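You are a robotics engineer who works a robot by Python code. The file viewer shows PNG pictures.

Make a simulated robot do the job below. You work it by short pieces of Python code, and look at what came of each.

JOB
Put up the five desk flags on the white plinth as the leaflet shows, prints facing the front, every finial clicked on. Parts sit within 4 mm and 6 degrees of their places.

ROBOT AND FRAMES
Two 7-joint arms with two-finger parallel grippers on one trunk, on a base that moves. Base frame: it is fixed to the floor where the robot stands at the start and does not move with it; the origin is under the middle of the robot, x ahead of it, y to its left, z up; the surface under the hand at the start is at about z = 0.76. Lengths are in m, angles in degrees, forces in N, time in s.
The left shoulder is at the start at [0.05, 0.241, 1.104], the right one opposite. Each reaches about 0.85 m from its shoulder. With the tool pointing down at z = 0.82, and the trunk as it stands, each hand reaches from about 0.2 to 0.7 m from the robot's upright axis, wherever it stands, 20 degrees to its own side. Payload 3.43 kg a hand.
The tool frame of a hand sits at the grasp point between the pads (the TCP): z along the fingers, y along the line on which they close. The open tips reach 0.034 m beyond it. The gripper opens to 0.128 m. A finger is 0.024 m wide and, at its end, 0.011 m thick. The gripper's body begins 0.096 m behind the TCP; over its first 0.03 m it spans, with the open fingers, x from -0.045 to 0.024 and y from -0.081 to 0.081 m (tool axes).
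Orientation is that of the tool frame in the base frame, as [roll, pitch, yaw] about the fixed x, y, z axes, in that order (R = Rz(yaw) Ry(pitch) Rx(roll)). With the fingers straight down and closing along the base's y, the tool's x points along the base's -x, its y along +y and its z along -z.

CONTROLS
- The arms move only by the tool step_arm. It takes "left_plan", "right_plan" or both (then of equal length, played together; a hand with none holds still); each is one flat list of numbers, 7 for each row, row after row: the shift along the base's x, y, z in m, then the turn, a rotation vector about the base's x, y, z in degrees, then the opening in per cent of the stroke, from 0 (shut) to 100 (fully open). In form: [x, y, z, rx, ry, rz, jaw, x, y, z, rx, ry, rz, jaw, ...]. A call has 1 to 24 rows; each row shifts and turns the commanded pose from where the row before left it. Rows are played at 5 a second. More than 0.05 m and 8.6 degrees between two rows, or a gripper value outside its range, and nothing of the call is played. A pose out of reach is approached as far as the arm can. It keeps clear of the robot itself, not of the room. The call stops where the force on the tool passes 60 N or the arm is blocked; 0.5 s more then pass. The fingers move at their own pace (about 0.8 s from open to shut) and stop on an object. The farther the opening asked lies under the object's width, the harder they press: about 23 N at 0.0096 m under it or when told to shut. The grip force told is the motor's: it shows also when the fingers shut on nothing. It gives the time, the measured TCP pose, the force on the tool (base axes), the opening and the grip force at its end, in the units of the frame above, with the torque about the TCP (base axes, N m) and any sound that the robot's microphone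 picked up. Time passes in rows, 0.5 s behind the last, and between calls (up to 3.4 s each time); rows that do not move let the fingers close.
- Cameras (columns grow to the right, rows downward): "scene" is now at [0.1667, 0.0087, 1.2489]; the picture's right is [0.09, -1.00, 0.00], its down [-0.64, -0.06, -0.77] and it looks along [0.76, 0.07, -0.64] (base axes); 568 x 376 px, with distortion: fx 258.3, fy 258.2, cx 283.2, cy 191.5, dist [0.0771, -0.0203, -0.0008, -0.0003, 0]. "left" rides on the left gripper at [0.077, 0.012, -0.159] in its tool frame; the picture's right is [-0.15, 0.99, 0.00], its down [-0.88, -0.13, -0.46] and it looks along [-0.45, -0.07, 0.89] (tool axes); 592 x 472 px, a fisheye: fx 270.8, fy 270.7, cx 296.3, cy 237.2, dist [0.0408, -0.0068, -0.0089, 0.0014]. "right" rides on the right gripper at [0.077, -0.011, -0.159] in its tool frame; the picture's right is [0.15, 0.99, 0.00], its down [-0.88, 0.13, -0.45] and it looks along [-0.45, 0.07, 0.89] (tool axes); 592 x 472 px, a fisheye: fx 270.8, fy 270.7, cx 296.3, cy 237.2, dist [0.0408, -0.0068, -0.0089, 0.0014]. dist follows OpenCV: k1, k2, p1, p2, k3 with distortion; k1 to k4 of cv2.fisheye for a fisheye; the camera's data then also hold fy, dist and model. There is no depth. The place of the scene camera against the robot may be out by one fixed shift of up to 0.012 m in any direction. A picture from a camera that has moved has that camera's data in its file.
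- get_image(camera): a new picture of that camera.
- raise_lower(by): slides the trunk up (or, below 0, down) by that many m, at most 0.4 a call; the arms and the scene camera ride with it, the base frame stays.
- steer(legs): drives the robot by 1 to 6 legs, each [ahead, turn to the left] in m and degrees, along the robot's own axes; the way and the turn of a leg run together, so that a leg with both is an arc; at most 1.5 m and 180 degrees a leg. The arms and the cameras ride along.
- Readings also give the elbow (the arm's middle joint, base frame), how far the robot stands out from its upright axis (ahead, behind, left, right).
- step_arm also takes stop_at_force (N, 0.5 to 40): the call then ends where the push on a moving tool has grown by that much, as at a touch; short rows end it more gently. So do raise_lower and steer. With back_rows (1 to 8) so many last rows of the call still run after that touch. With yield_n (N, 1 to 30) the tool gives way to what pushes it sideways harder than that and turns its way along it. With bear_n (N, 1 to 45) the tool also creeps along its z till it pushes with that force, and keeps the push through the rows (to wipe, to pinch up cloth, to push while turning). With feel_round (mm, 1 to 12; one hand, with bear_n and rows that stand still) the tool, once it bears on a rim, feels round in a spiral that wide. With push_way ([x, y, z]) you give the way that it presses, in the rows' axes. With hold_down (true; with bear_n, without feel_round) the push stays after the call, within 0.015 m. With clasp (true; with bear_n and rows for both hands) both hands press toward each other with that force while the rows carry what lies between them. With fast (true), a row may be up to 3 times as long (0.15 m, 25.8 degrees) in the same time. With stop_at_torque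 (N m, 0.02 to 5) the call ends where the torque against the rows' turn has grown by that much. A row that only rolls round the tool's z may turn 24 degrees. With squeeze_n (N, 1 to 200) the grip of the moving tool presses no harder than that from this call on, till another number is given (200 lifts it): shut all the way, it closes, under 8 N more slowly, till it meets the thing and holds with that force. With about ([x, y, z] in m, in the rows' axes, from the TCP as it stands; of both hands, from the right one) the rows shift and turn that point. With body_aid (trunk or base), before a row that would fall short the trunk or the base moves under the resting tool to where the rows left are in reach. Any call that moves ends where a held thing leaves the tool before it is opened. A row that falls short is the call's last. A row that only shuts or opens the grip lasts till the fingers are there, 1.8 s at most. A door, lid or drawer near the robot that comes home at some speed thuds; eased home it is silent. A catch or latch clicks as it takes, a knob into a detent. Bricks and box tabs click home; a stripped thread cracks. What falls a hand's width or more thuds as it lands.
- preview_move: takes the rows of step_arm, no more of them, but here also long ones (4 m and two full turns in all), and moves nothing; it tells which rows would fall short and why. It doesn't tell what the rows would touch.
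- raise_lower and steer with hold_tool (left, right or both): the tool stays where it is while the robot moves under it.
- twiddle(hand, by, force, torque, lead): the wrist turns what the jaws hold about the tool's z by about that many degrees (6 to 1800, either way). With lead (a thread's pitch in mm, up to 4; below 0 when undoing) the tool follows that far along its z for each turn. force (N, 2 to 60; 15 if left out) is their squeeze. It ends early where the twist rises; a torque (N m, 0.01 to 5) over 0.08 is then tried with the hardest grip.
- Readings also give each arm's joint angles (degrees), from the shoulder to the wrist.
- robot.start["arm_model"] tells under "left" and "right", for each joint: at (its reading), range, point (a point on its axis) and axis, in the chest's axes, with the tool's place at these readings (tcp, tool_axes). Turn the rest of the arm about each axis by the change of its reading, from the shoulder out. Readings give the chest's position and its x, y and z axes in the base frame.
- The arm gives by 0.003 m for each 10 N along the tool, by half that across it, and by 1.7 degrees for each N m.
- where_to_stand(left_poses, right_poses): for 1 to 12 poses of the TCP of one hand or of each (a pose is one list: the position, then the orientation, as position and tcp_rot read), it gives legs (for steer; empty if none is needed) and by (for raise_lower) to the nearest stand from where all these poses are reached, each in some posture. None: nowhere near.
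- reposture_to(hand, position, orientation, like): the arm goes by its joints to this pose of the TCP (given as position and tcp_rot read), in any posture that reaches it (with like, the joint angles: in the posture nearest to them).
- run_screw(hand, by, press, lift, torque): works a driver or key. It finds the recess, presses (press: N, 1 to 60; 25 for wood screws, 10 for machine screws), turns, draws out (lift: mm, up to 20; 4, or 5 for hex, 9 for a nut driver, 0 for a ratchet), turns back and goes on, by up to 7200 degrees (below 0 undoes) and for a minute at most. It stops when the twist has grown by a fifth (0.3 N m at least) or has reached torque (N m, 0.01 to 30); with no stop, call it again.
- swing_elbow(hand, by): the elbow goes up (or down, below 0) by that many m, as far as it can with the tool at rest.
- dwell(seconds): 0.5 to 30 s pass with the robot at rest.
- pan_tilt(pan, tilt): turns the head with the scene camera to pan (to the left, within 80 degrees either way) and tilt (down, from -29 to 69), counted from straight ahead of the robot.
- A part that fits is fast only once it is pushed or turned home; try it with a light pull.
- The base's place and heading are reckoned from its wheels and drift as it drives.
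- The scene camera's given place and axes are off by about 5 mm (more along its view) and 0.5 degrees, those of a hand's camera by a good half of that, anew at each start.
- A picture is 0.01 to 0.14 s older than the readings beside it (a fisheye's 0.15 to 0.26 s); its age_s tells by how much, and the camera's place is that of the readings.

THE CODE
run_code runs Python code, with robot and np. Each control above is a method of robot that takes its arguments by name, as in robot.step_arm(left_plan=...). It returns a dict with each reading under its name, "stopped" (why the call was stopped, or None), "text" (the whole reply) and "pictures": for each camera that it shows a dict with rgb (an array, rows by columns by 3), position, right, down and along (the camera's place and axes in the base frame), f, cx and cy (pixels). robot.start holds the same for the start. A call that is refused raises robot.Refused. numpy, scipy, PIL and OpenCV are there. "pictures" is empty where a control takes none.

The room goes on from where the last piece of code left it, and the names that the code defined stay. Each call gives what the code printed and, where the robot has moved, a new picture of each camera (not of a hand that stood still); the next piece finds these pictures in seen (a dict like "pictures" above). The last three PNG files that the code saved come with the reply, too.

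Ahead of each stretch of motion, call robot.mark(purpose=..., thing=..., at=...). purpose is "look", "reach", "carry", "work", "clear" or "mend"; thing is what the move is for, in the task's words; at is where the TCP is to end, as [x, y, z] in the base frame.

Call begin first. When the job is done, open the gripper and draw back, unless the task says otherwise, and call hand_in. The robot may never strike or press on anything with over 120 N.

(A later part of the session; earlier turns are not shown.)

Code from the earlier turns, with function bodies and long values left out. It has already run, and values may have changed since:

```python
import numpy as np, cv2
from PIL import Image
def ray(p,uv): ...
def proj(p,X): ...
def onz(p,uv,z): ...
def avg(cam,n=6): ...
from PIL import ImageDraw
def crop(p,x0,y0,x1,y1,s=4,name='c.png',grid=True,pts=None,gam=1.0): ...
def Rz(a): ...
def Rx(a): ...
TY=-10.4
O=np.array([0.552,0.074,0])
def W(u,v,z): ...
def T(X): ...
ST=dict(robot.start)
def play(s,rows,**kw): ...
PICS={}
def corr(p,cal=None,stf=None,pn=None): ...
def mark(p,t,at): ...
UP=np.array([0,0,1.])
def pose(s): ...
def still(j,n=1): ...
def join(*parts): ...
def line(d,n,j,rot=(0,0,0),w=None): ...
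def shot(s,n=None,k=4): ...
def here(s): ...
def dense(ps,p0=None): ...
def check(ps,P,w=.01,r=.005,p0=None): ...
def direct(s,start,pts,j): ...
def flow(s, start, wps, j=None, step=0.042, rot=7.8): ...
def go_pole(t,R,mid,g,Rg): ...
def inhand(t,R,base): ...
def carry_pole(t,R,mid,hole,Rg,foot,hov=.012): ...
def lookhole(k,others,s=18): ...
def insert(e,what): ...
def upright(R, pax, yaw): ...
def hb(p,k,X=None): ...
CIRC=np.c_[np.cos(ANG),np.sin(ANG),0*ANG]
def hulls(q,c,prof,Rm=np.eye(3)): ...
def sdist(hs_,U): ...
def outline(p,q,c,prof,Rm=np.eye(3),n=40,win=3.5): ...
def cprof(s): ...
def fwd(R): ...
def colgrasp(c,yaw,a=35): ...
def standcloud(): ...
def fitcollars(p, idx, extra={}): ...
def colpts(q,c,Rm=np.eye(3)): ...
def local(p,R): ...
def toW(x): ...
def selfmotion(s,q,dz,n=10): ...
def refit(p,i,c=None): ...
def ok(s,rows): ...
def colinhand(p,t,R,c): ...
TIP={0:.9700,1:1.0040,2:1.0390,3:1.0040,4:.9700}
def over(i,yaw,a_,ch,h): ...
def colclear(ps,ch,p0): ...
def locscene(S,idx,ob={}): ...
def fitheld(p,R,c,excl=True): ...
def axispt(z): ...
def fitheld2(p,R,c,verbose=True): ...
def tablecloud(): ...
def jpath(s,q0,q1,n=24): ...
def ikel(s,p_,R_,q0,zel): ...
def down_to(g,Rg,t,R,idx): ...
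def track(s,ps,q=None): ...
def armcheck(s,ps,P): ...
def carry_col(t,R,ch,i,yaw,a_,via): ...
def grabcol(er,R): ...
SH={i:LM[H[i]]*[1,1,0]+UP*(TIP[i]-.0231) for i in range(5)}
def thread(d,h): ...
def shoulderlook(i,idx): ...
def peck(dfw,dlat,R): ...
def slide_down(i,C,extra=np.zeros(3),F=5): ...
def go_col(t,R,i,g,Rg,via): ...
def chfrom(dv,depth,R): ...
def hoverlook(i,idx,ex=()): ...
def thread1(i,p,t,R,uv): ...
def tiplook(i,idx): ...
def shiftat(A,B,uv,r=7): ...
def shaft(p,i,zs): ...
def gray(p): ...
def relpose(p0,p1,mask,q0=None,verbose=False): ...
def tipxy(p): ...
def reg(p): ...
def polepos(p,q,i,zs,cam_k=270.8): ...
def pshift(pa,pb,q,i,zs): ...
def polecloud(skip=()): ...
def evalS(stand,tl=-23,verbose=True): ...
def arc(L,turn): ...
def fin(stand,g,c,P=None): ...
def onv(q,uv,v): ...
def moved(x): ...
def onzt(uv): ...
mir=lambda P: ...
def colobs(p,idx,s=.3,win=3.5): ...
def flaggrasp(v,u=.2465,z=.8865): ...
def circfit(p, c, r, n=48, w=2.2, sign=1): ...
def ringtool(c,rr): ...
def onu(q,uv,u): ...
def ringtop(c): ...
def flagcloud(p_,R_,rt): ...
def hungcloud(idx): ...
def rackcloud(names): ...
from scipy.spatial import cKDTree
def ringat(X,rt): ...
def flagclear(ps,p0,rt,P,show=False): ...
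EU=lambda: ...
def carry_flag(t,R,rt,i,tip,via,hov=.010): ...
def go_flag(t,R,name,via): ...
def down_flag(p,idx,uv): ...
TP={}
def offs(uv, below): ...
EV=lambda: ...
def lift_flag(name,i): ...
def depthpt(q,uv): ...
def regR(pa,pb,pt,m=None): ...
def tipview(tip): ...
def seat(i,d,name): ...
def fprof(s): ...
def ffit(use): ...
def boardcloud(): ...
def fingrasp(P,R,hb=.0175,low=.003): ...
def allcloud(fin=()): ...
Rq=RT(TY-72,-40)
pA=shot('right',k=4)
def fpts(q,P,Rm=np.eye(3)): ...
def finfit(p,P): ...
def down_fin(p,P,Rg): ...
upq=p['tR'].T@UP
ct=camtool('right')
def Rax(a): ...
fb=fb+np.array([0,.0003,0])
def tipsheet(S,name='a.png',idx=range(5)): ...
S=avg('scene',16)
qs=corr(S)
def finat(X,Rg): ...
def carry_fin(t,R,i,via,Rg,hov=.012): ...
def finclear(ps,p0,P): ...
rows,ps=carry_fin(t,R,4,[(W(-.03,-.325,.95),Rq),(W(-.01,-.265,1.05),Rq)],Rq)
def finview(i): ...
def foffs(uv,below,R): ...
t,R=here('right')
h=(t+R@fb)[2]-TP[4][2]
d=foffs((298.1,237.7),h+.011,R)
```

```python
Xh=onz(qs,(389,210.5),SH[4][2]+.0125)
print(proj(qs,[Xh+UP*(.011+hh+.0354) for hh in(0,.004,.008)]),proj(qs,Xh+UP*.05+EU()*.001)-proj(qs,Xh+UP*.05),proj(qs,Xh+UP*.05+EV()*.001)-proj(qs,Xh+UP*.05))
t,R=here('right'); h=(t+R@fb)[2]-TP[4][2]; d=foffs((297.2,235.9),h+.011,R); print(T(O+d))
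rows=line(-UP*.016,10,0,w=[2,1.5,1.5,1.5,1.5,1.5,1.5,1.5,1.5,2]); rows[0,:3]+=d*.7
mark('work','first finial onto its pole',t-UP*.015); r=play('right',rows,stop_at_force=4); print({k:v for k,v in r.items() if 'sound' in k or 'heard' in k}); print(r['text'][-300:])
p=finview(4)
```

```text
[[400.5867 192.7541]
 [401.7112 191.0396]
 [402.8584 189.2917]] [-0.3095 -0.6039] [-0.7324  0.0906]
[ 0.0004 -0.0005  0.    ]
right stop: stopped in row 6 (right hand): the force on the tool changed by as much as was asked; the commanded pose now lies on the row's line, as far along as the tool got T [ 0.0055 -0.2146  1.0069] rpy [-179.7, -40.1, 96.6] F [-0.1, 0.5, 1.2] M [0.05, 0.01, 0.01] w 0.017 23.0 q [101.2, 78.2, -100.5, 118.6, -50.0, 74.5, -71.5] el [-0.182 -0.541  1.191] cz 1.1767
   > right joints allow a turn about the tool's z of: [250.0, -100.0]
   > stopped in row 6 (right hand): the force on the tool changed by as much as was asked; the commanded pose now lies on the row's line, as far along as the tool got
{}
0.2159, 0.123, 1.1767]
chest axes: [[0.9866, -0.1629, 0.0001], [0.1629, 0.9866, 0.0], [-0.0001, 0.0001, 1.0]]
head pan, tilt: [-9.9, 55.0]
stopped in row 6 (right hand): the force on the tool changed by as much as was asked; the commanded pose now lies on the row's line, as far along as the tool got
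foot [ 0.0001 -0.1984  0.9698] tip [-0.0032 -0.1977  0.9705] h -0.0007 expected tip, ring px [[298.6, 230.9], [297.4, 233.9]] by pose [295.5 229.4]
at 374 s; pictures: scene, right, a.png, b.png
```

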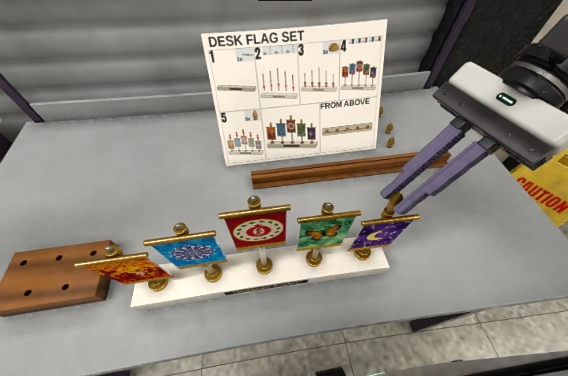

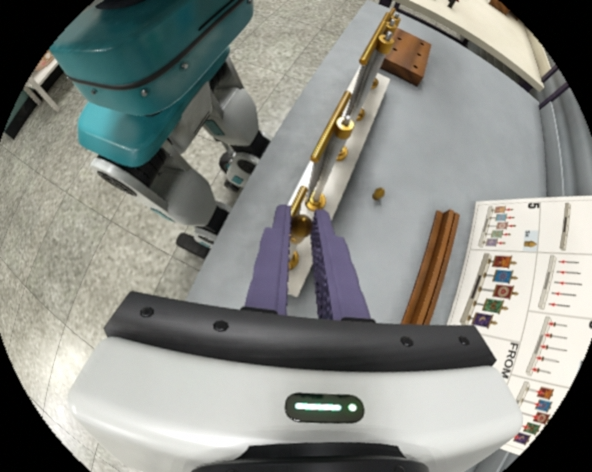

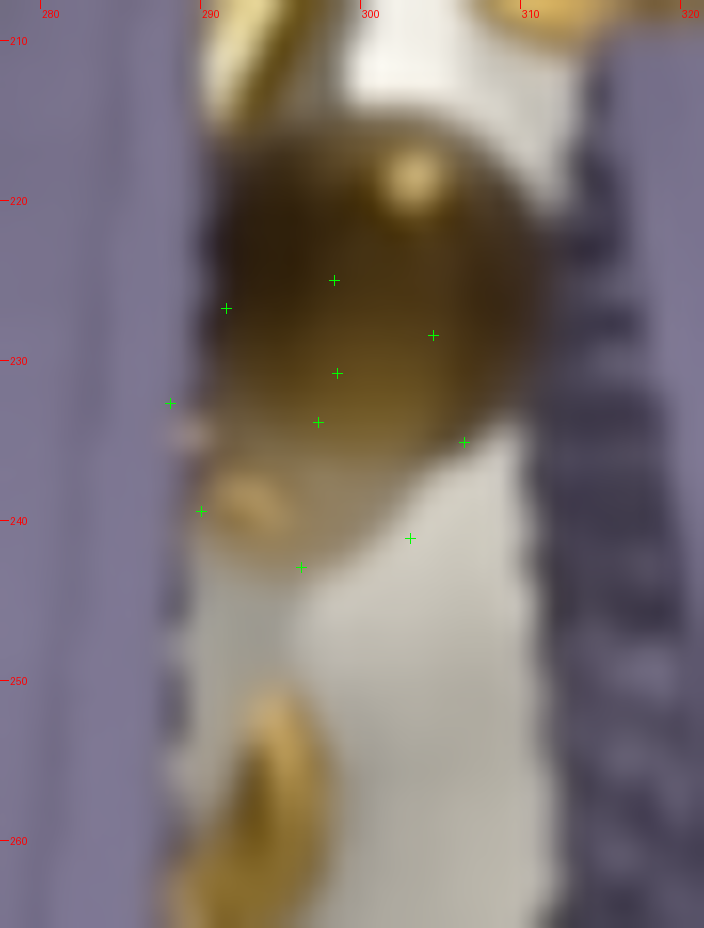

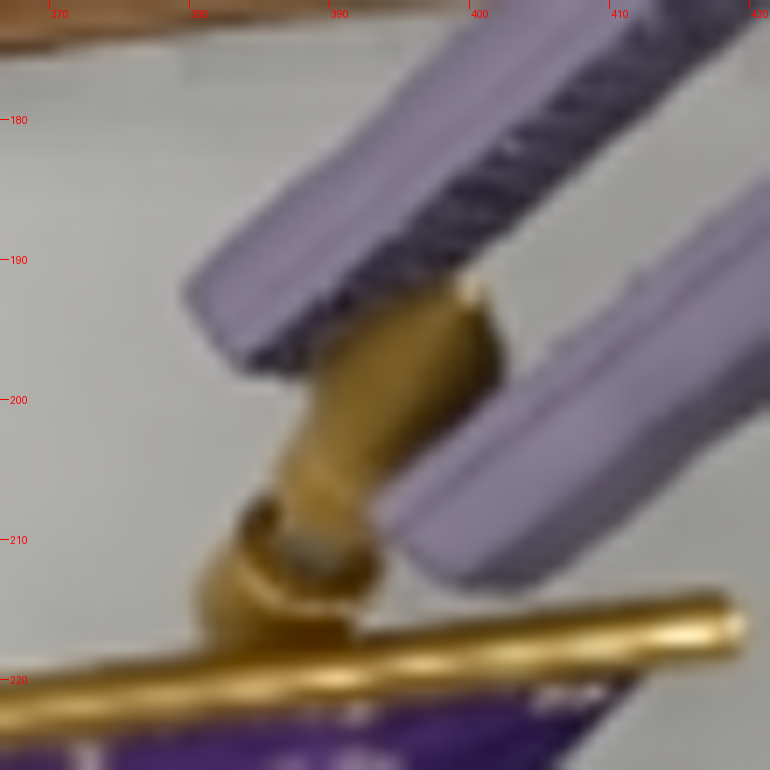

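```python
t,R=here('right'); d=foffs((294.9,233.0),.0105,R); print(T(O+d))
r=play('right',np.r_[line(UP*.003,1,0),line(UP*.004+d,1,0),line(-UP*.005,2,0),still(0)]); p=finview(4)
```

```text
[-0.0023 -0.0001  0.    ]
right stop: None T [ 0.0023 -0.2145  1.0093] rpy [-179.7, -40.1, 96.6] F [0.9, 0.6, -0.4] M [-0.03, -0.01, 0.01] w 0.017 23.2 q [101.3, 78.8, -100.2, 119.3, -50.0, 74.6, -71.1] el [-0.183 -0.544  1.187] cz 1.1768
   > right joints allow a turn about the tool's z of: [250.0, -100.0]
foot [-0.0031 -0.1991  0.9713] tip [-0.0032 -0.1977  0.9705] h 0.0008 expected tip, ring px [[298.5, 231.3], [297.2, 234.3]] by pose [299.6 229.6]
at 375 s; pictures: scene, right, a.png, b.png
```

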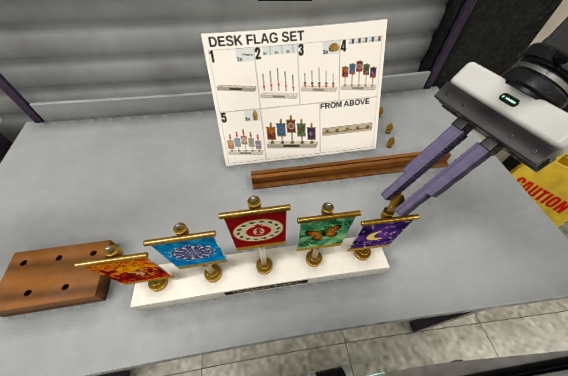

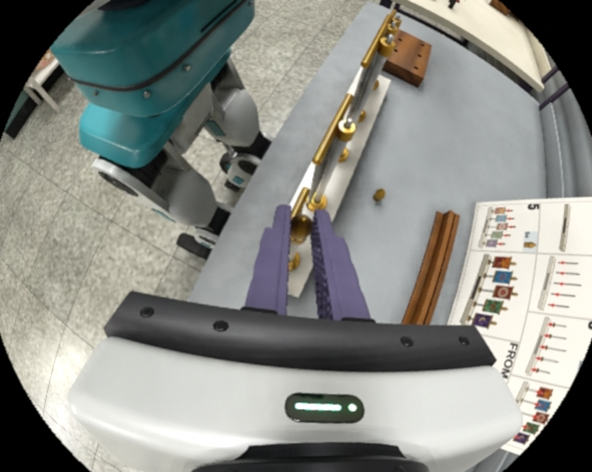

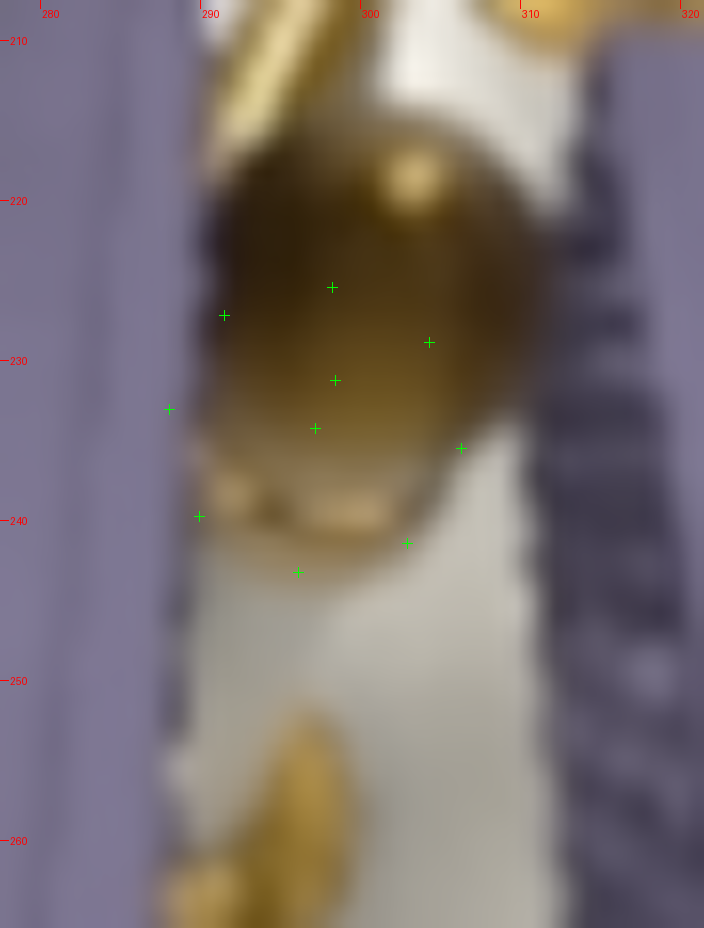

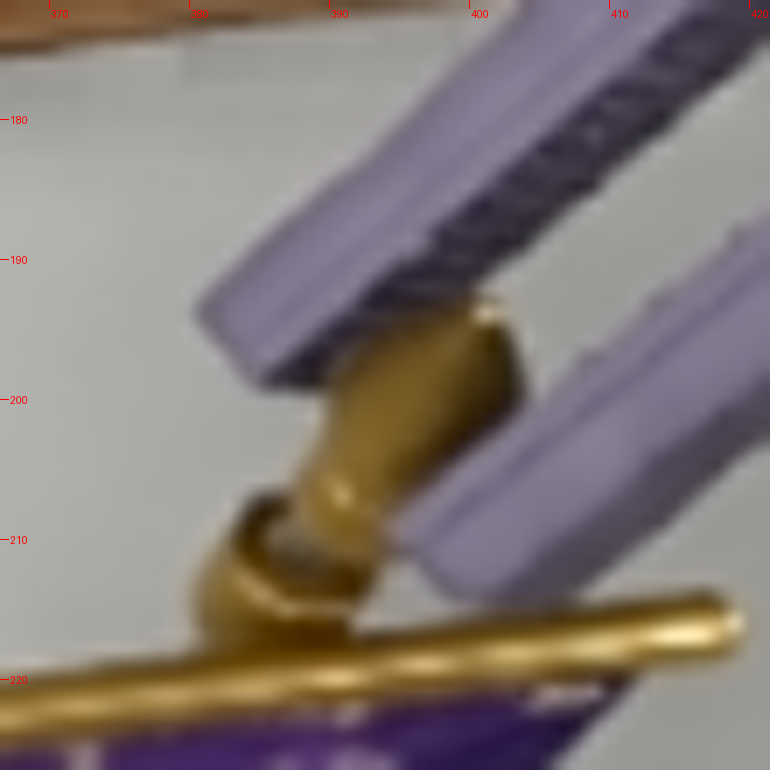

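```python
Rn=[k for k in PICS if k[0]=='R'][-5:]; print(Rn)
mF=np.zeros((472,592),np.uint8); cv2.circle(mF,(296,237),285,255,-1); mF[285:]=0; mF[:160,:262]=0; mF[:,:170]=0
cv2.fillPoly(mF,[np.array([(270,195),(335,200),(385,320),(230,320)])],0); cv2.line(mF,(300,210),(392,20),0,30)
for n in Rn:
    x,U0=relpose(PICS[Rn[0]],PICS[n],mF,corr(PICS[Rn[0]])); pa=PICS[Rn[0]]; X=pa['tp']+pa['tR']@fb
    print(n,((x[:3]+np.cross(x[3:],X-corr(pa)['position']))@Rz(TY)*1000).round(2),np.degrees(x[3:]).round(2),len(U0))
ims=[]
for n in Rn[1:]:
    crop(PICS[n],284,226,314,254,18,'t.png',gam=.8); ims.append(np.array(Image.open('t.png')))
Image.fromarray(np.vstack([np.hstack(ims[:2]),np.hstack(ims[2:])])).save('a.png')
```

```text
['R169', 'R170', 'R171', 'R172', 'R173']
R169 [-0.  0. -0.] [-0. -0.  0.] 232
R170 [ 1.06  0.66 -4.06] [-0.19 -0.03  0.04] 232
R171 [ 2.46 -0.61 -5.77] [-0.2  -0.06  0.01] 231
R172 [  5.79  -1.88 -12.77] [-0.14 -0.04  0.03] 228
R173 [  3.66  -1.8  -10.28] [-0.16 -0.03  0.06] 230
at 375 s; pictures: t.png, a.png
```

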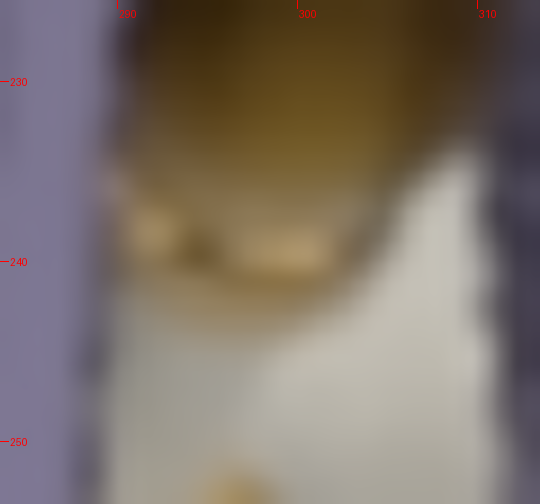

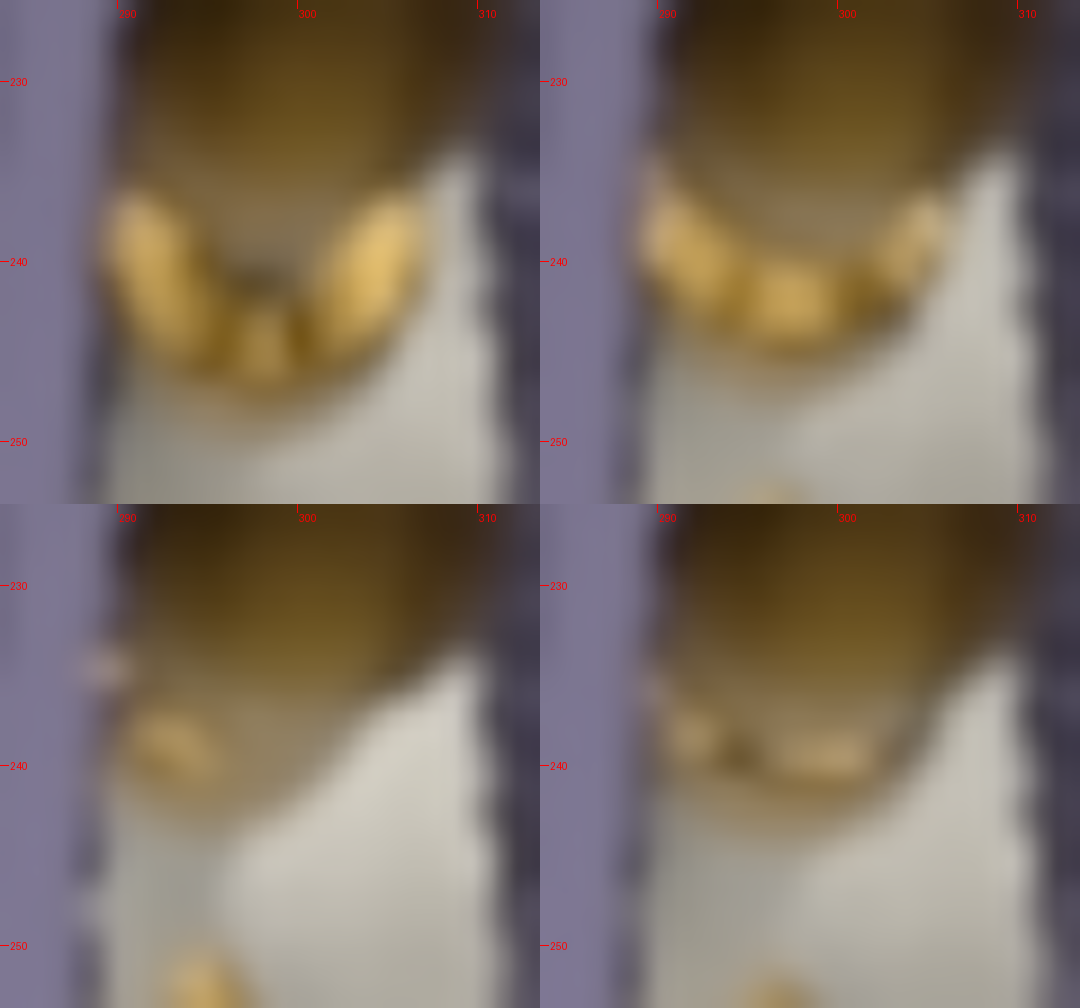

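```python
d=-EU()*.0008+EV()*.0015
r=play('right',np.r_[line(UP*.003+d,1,0),line(-UP*.004,2,0),still(0)]); p=finview(4)
def regF(pa,pb,m=None):
    x,U0=relpose(pa,pb,mF if m is None else m,corr(pa)); X=pa['tp']+pa['tR']@fb; return ((x[:3]+np.cross(x[3:],X-corr(pa)['position']))@Rz(TY)*1000).round(2)
print(regF(PICS['R169'],p))
```

```text
right stop: None T [ 0.0006 -0.2128  1.0091] rpy [-179.7, -40.1, 96.6] F [0.0, -0.2, 0.5] M [-0.03, 0.01, 0.01] w 0.017 23.2 q [101.1, 78.7, -100.1, 119.6, -50.2, 74.3, -70.9] el [-0.183 -0.544  1.187] cz 1.1767
   > right joints allow a turn about the tool's z of: [240.0, -100.0]
foot [-0.0042 -0.1969  0.9705] tip [-0.0032 -0.1977  0.9705] h 0.0 expected tip, ring px [[298.5, 231.1], [297.3, 234.1]] by pose [299.1 232.2]
[  1.54  -0.3  -10.41]
at 376 s; pictures: scene, a.png, b.png
```

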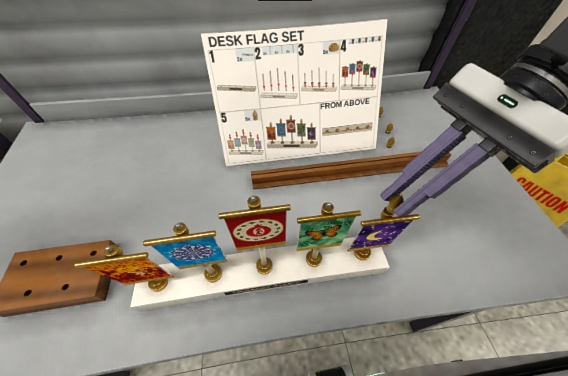

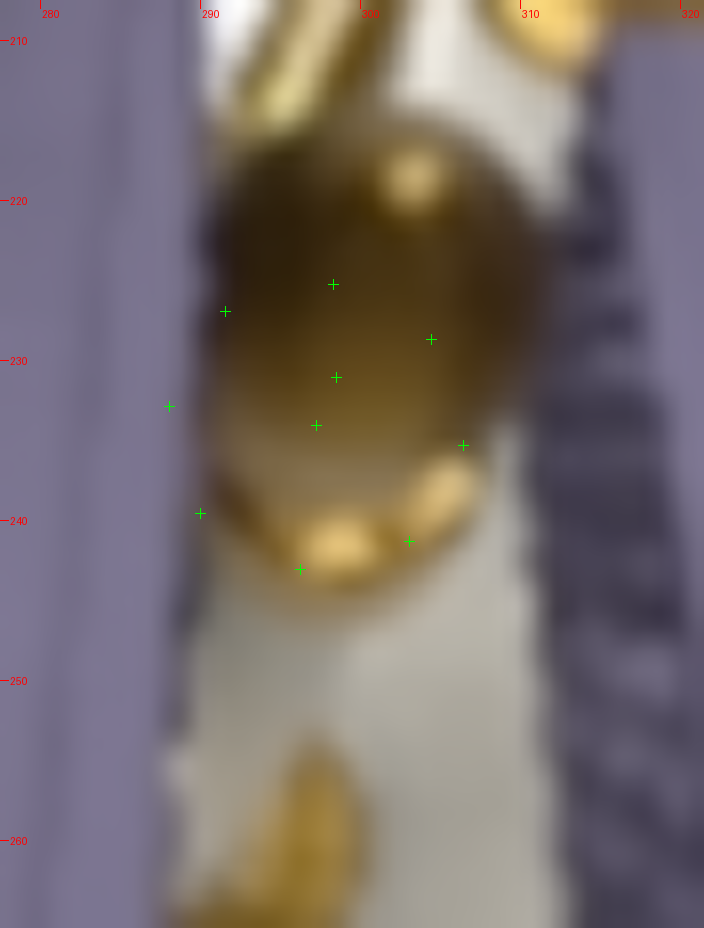

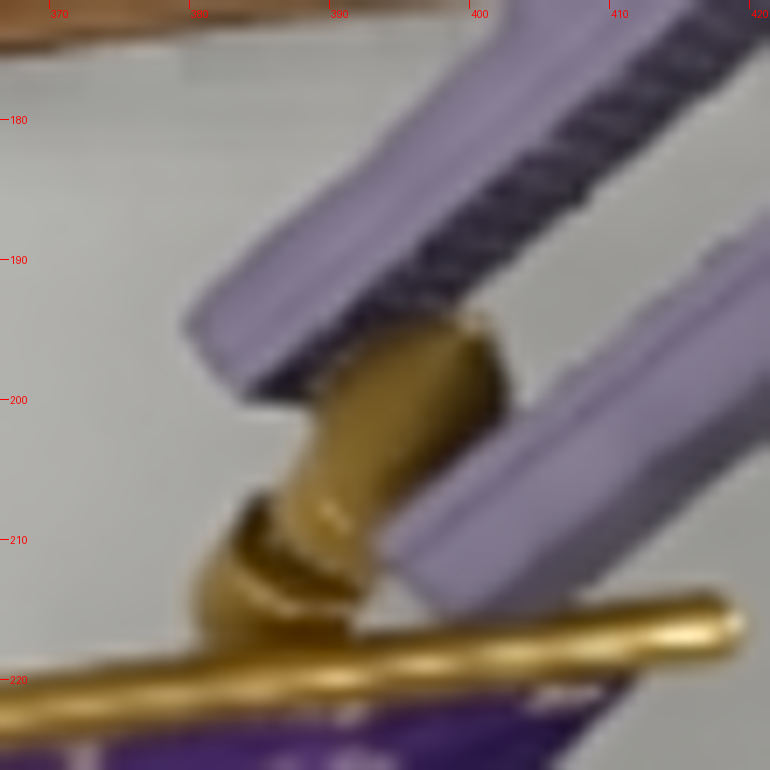

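```python
rows=line(-UP*.014,9,0,w=[1,1,1,1.5,1.5,2,2,2,2]); rows[0,:3]+=EU()*.0007
r=play('right',rows,stop_at_force=4); p=finview(4); print(regF(PICS['R169'],p))
```

```text
right stop: stopped in row 4 (right hand): the force on the tool changed by as much as was asked; the commanded pose now lies on the row's line, as far along as the tool got T [ 0.0006 -0.2125  1.0086] rpy [-179.7, -40.1, 96.6] F [0.3, -1.0, 0.6] M [-0.02, -0.04, 0.03] w 0.017 22.9 q [100.9, 78.6, -100.1, 119.6, -50.2, 74.2, -70.9] el [-0.183 -0.544  1.187] cz 1.1767
   > right joints allow a turn about the tool's z of: [240.0, -100.0]
   > stopped in row 4 (right hand): the force on the tool changed by as much as was asked; the commanded pose now lies on the row's line, as far along as the tool got
foot [-0.0044 -0.1973  0.9705] tip [-0.0032 -0.1977  0.9705] h 0.0 expected tip, ring px [[298.5, 231.1], [297.3, 234.1]] by pose [300.  231.5]
[  1.81  -0.01 -12.51]
at 377 s; pictures: scene, a.png, b.png
```

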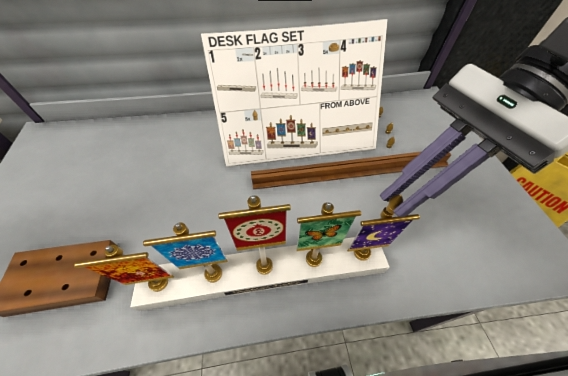

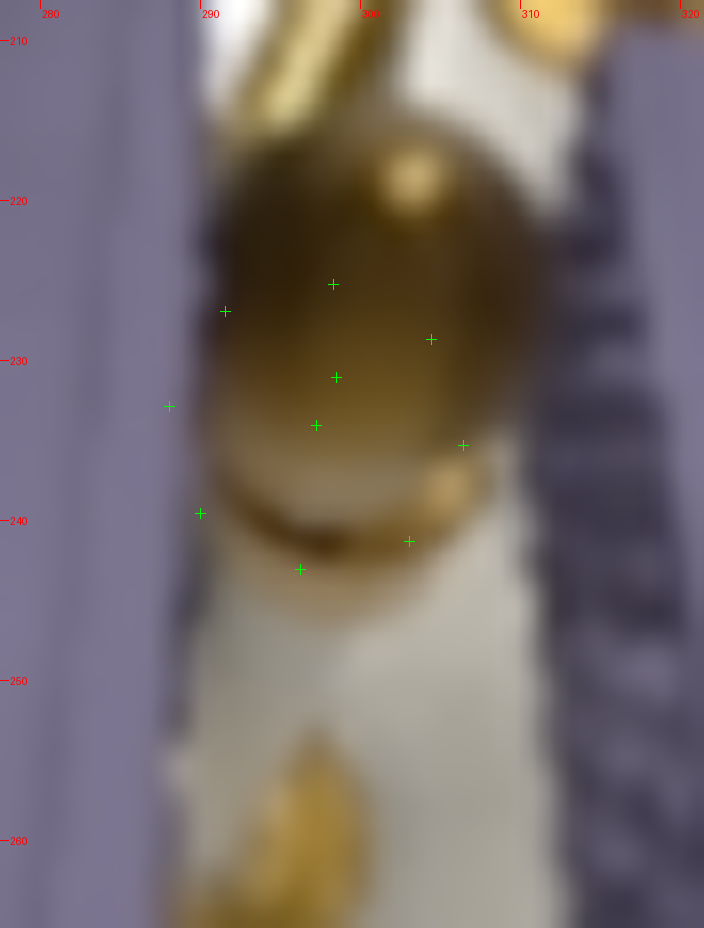

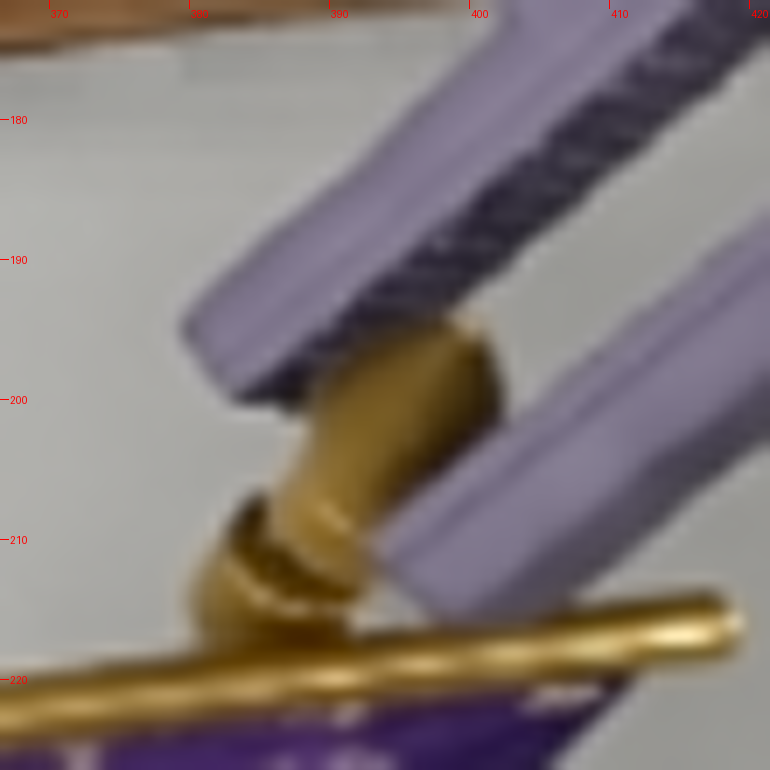

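```python
r=play('right',np.r_[line(UP*.002,1,0),line(EU()*.0009,1,0),still(0)]); p=finview(4); print(regF(PICS['R169'],p))
```

```text
right stop: None T [ 0.0014 -0.212   1.0084] rpy [-179.7, -40.1, 96.6] F [0.8, -0.1, 0.4] M [0.01, 0.0, 0.0] w 0.017 23.4 q [101.0, 78.5, -99.9, 119.4, -50.1, 74.5, -70.9] el [-0.186 -0.547  1.191] cz 1.1767
   > right joints allow a turn about the tool's z of: [240.0, -100.0]
foot [-0.0033 -0.1967  0.971 ] tip [-0.0032 -0.1977  0.9705] h 0.0005 expected tip, ring px [[298.5, 231.2], [297.3, 234.2]] by pose [297.9 231.9]
[  2.03  -0.08 -11.36]
at 378 s; pictures: scene, a.png, b.png
```

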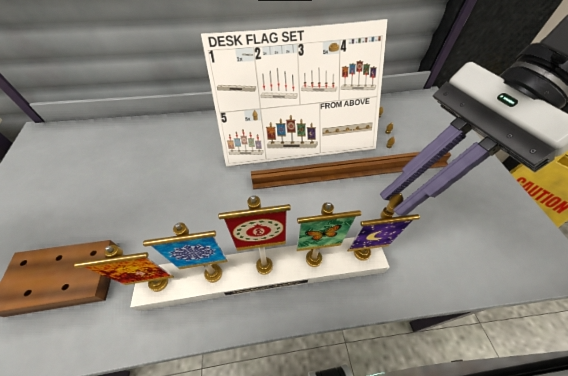

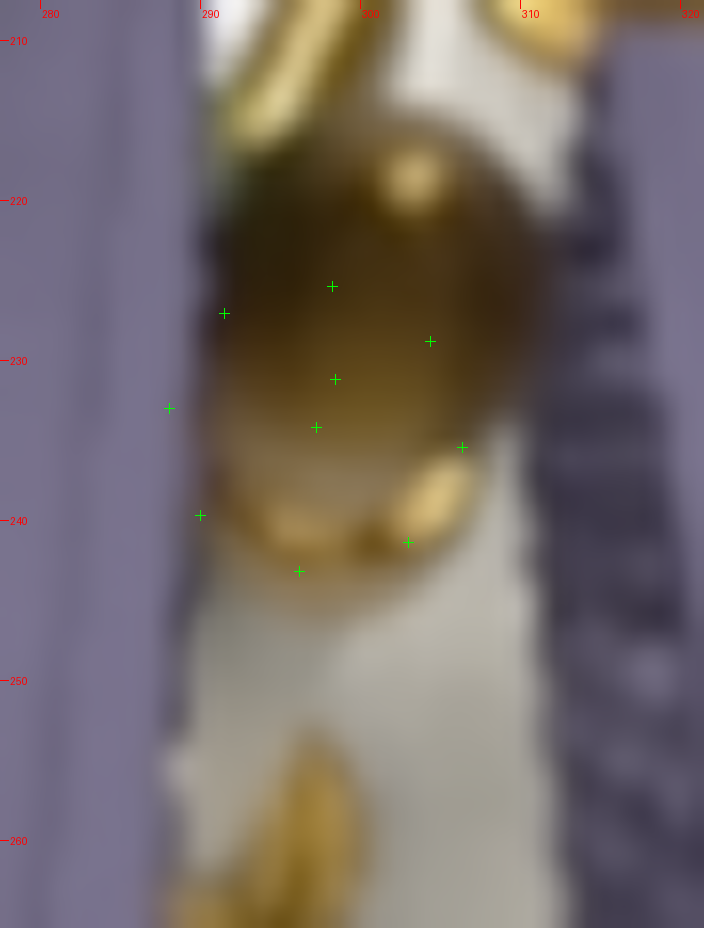

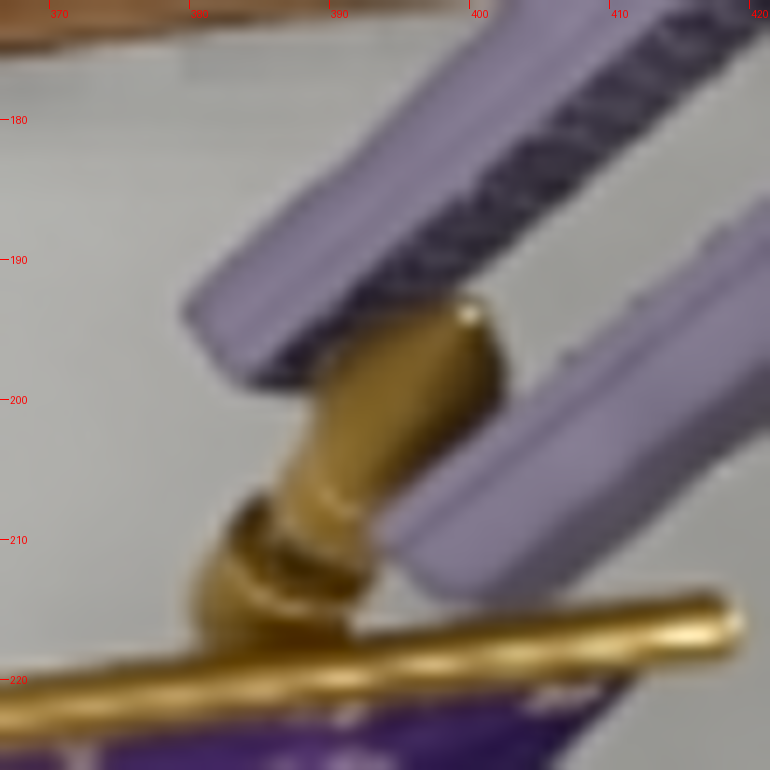

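```python
import inspect
p=finview(4); print(regF(PICS['R169'],p)); print(p['name'])
from PIL import Image
Image.fromarray(p['rgb'].astype(np.uint8)).resize((1184,944),Image.LANCZOS).save('c.png')
print(fb,upq, T(pose('right')[0]), T(np.array(ST['right_position'])))
```

```text
foot [-0.0033 -0.1967  0.971 ] tip [-0.0032 -0.1977  0.9705] h 0.0005 expected tip, ring px [[298.5, 231.2], [297.3, 234.2]] by pose [297.9 231.9]
[  2.05  -0.07 -11.37]
R177
[-0.0117  0.0003  0.0395] [ 0.641   0.0008 -0.7675] [ 0.002  -0.2128  1.0092] [ 0.0014 -0.212   1.0084]
at 378 s; pictures: a.png, b.png, c.png
```

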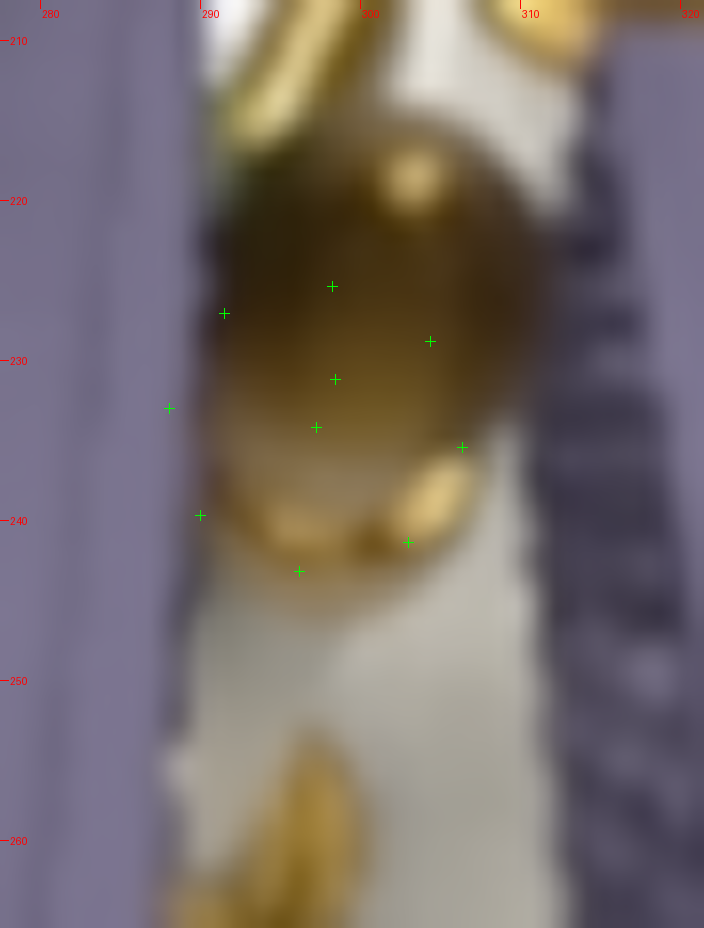

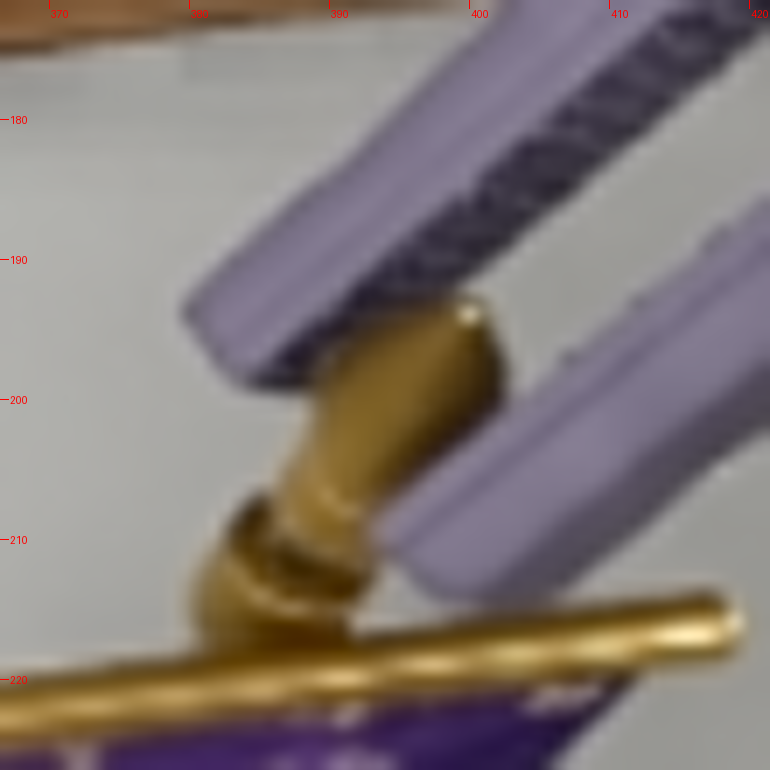

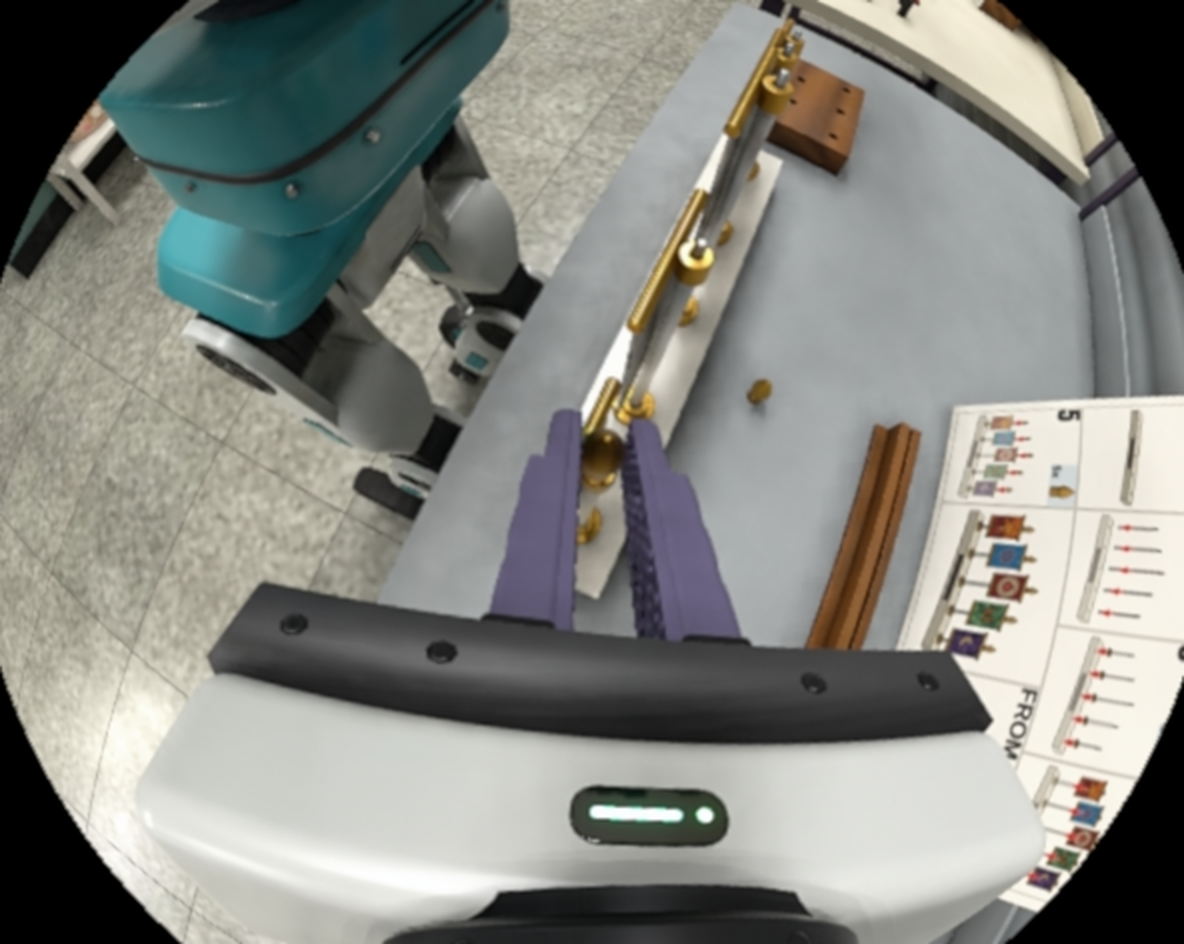

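```python
t,R=here('right')
mark('carry','finial onto the purple flag\'s pole',t-UP*.009)
rows=np.r_[line(EU()*.0006,1,0),line(-UP*.008,8,0)]
ok('right',rows); r=play('right',rows,stop_at_force=4); print(r['text'][:900])
p=finview(4); print(regF(PICS['R169'],p))
```

```text
right stop: stopped in row 6 (right hand): the force on the tool changed by as much as was asked; the commanded pose now lies on the row's line, as far along as the tool got T [ 0.0037 -0.2126  1.0063] rpy [-179.7, -40.1, 96.6] F [-0.2, 0.8, 0.2] M [0.0, -0.04, 0.03] w 0.017 23.0 q [100.6, 78.3, -99.8, 119.0, -50.2, 74.3, -71.1] el [-0.183 -0.542  1.193] cz 1.1767
   > right joints allow a turn about the tool's z of: [250.0, -100.0]
   > stopped in row 6 (right hand): the force on the tool changed by as much as was asked; the commanded pose now lies on the row's line, as far along as the tool got
t: 379.3
left_position: [0.7317, 0.4674, 1.0384]
left_tcp_rot: [-179.8, 42.1, 119.3]
left_ft_force: [0.1, 0.7, 0.2]
left_ft_torque: [-0.03, 0.0, -0.01]
left_grip_width: 0.0507
left_finger_force: 0.2
left_joint angles: [84.0, 92.7, -77.8, 97.3, 123.0, -68.0, -51.4]
left_elbow: [0.3622, 0.6609, 1.182]
right_position: [0.5068, -0.142, 1.0063]
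right_tcp_rot: [-179.7, -40.1, 96.6]
right_ft_force: [-0.2, 0.8, 0.2]
right_ft_torque: [0.0, -0.04, 0.03]
right_grip_width: 0.017
right_finger_force: 23.0
right_joint angles: [100.6, 78.3, -99.8, 119.0, -50.2, 74.3, -71.1]
right_elbow: [0.2586, -0.4283, 1.193]
right joints allow a turn about the tool's z of: [250.0, -100.0]
trunk travel left (down, up): [-0.349, 0.052]
robot x, y, heading: [0.2173, 0.1246, -9.3]
stands out: [0.5, 0.28, 0.612, 0.604]
chest position: [0.216, 0.123, 1.1767]
chest axes: [[0.9866, -0.1629, 0.0], [0.1629, 0.9866, -0.0001], [
foot [-0.0019 -0.1964  0.9691] tip [-0.0032 -0.1977  0.9705] h -0.0014 expected tip, ring px [[298.7, 230.6], [297.5, 233.7]] by pose [296.9 232.3]
[  3.79  -0.62 -12.52]
at 379 s; pictures: scene, a.png, b.png
```

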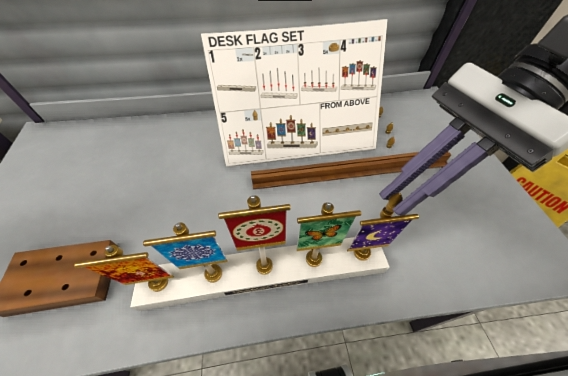

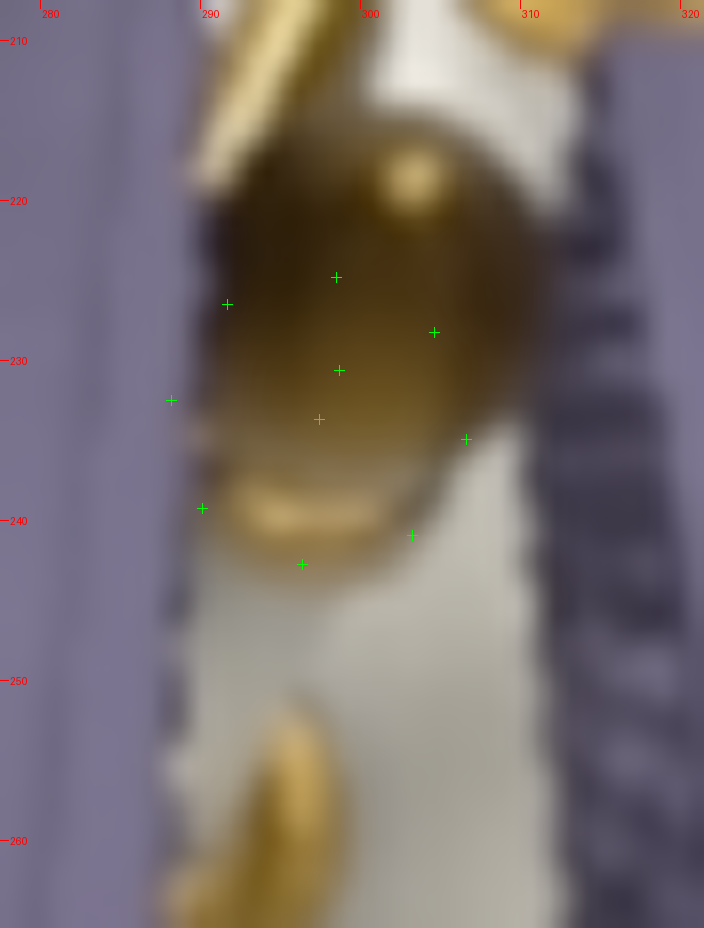

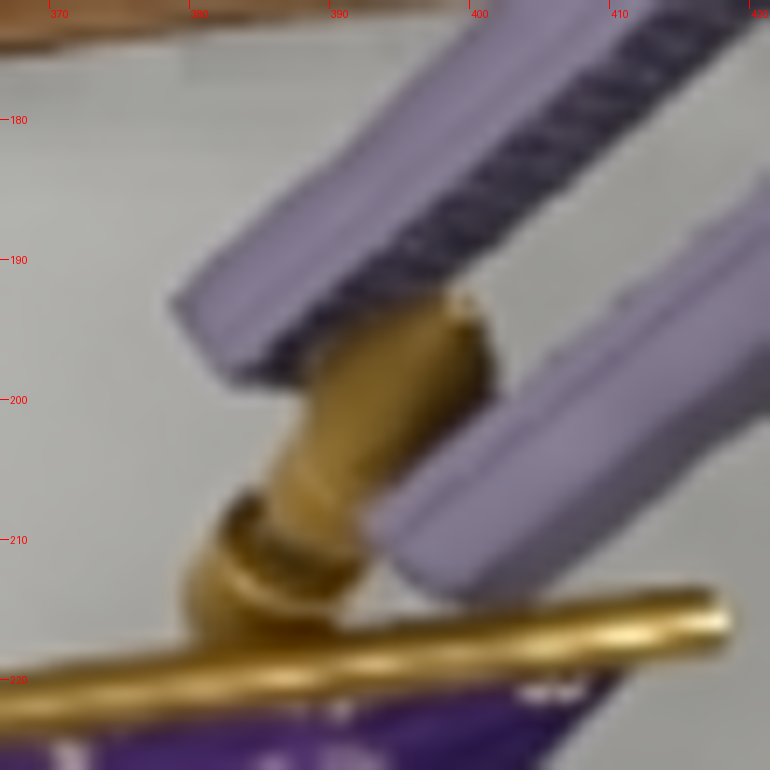

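```python
ks=[k for k in PICS if k[0]=='R' and k[1:].isdigit() and int(k[1:])>=155]
for k in ks:
    q=corr(PICS[k]); print(k,T(PICS[k]['tp']).round(4),proj(q,TP[4]).round(1),np.linalg.norm(q['position']-TP[4]).round(3))
def sheet(items,name,s=12,w=20,cols=3,gam=.8):
    ims=[]
    for p_,c,pts in items:
        x,y=int(round(c[0])),int(round(c[1])); crop(p_,x-w,y-w,x+w,y+w,s,'tmp.png',pts=pts,gam=gam); im=Image.open('tmp.png').copy(); ImageDraw.Draw(im).text((30,im.size[1]-14),str(p_.get('name')),fill=(255,0,0)); ims.append(im)
    W_=2*w*s; rows_=int(np.ceil(len(ims)/cols)); S=Image.new('RGB',(W_*cols,W_*rows_))
    for i,im in enumerate(ims): S.paste(im,((i%cols)*W_,(i//cols)*W_))
    S.save(name)
import os
sheet([(PICS[k],(299,232),None) for k in ks[-10:][:9]],'a.png',s=11)
os.remove('tmp.png')
```

```text
R155 [-0.0036 -0.1058  1.0365] [284.5 323.4] 0.273
R157 [-0.0003 -0.1055  1.0108] [280.9 335. ] 0.25
R158 [-0.0036 -0.106   1.053 ] [284.3 316.5] 0.287
R159 [ 0.245  -0.2571  0.9468] [ 18.4 134.1] 0.285
R160 [ 0.245  -0.2564  0.9074] [-16.1 131.1] 0.264
R161 [ 0.2468 -0.2563  0.9454] [ 15.1 137.1] 0.284
R162 [-0.0017 -0.2044  1.003 ] [297.7 226.7] 0.214
R164 [-0.0039 -0.203   0.9769] [302.3 232.2] 0.189
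R165 [-0.0042 -0.2053  1.0178] [299.9 224.5] 0.229
R166 [-0.0356 -0.3369  0.8387] [479.5  -6.1] 0.19
R167 [-0.039  -0.3367  0.7985] [515.8 -49.3] 0.185
R168 [-0.037  -0.3377  0.829 ] [488.7 -16.6] 0.189
R169 [-0.0006 -0.2118  1.0169] [299.3 236.5] 0.231
R170 [ 0.0009 -0.2129  1.013 ] [298.8 233.4] 0.228
R171 [ 0.0049 -0.2131  1.0124] [294.6 231.1] 0.227
R172 [ 0.0047 -0.2136  1.0083] [295.5 229.4] 0.223
R173 [ 0.0015 -0.2151  1.0088] [299.6 229.6] 0.224
R174 [ 0.0008 -0.2126  1.0075] [299.1 232.2] 0.222
R175 [ 0.0005 -0.2135  1.008 ] [300.  231.5] 0.223
R176 [ 0.002  -0.2128  1.0092] [297.9 231.9] 0.224
R177 [ 0.002  -0.2128  1.0092] [297.9 231.9] 0.224
R178 [ 0.0026 -0.2117  1.0073] [296.9 232.3] 0.222
at 379 s; pictures: a.png
```

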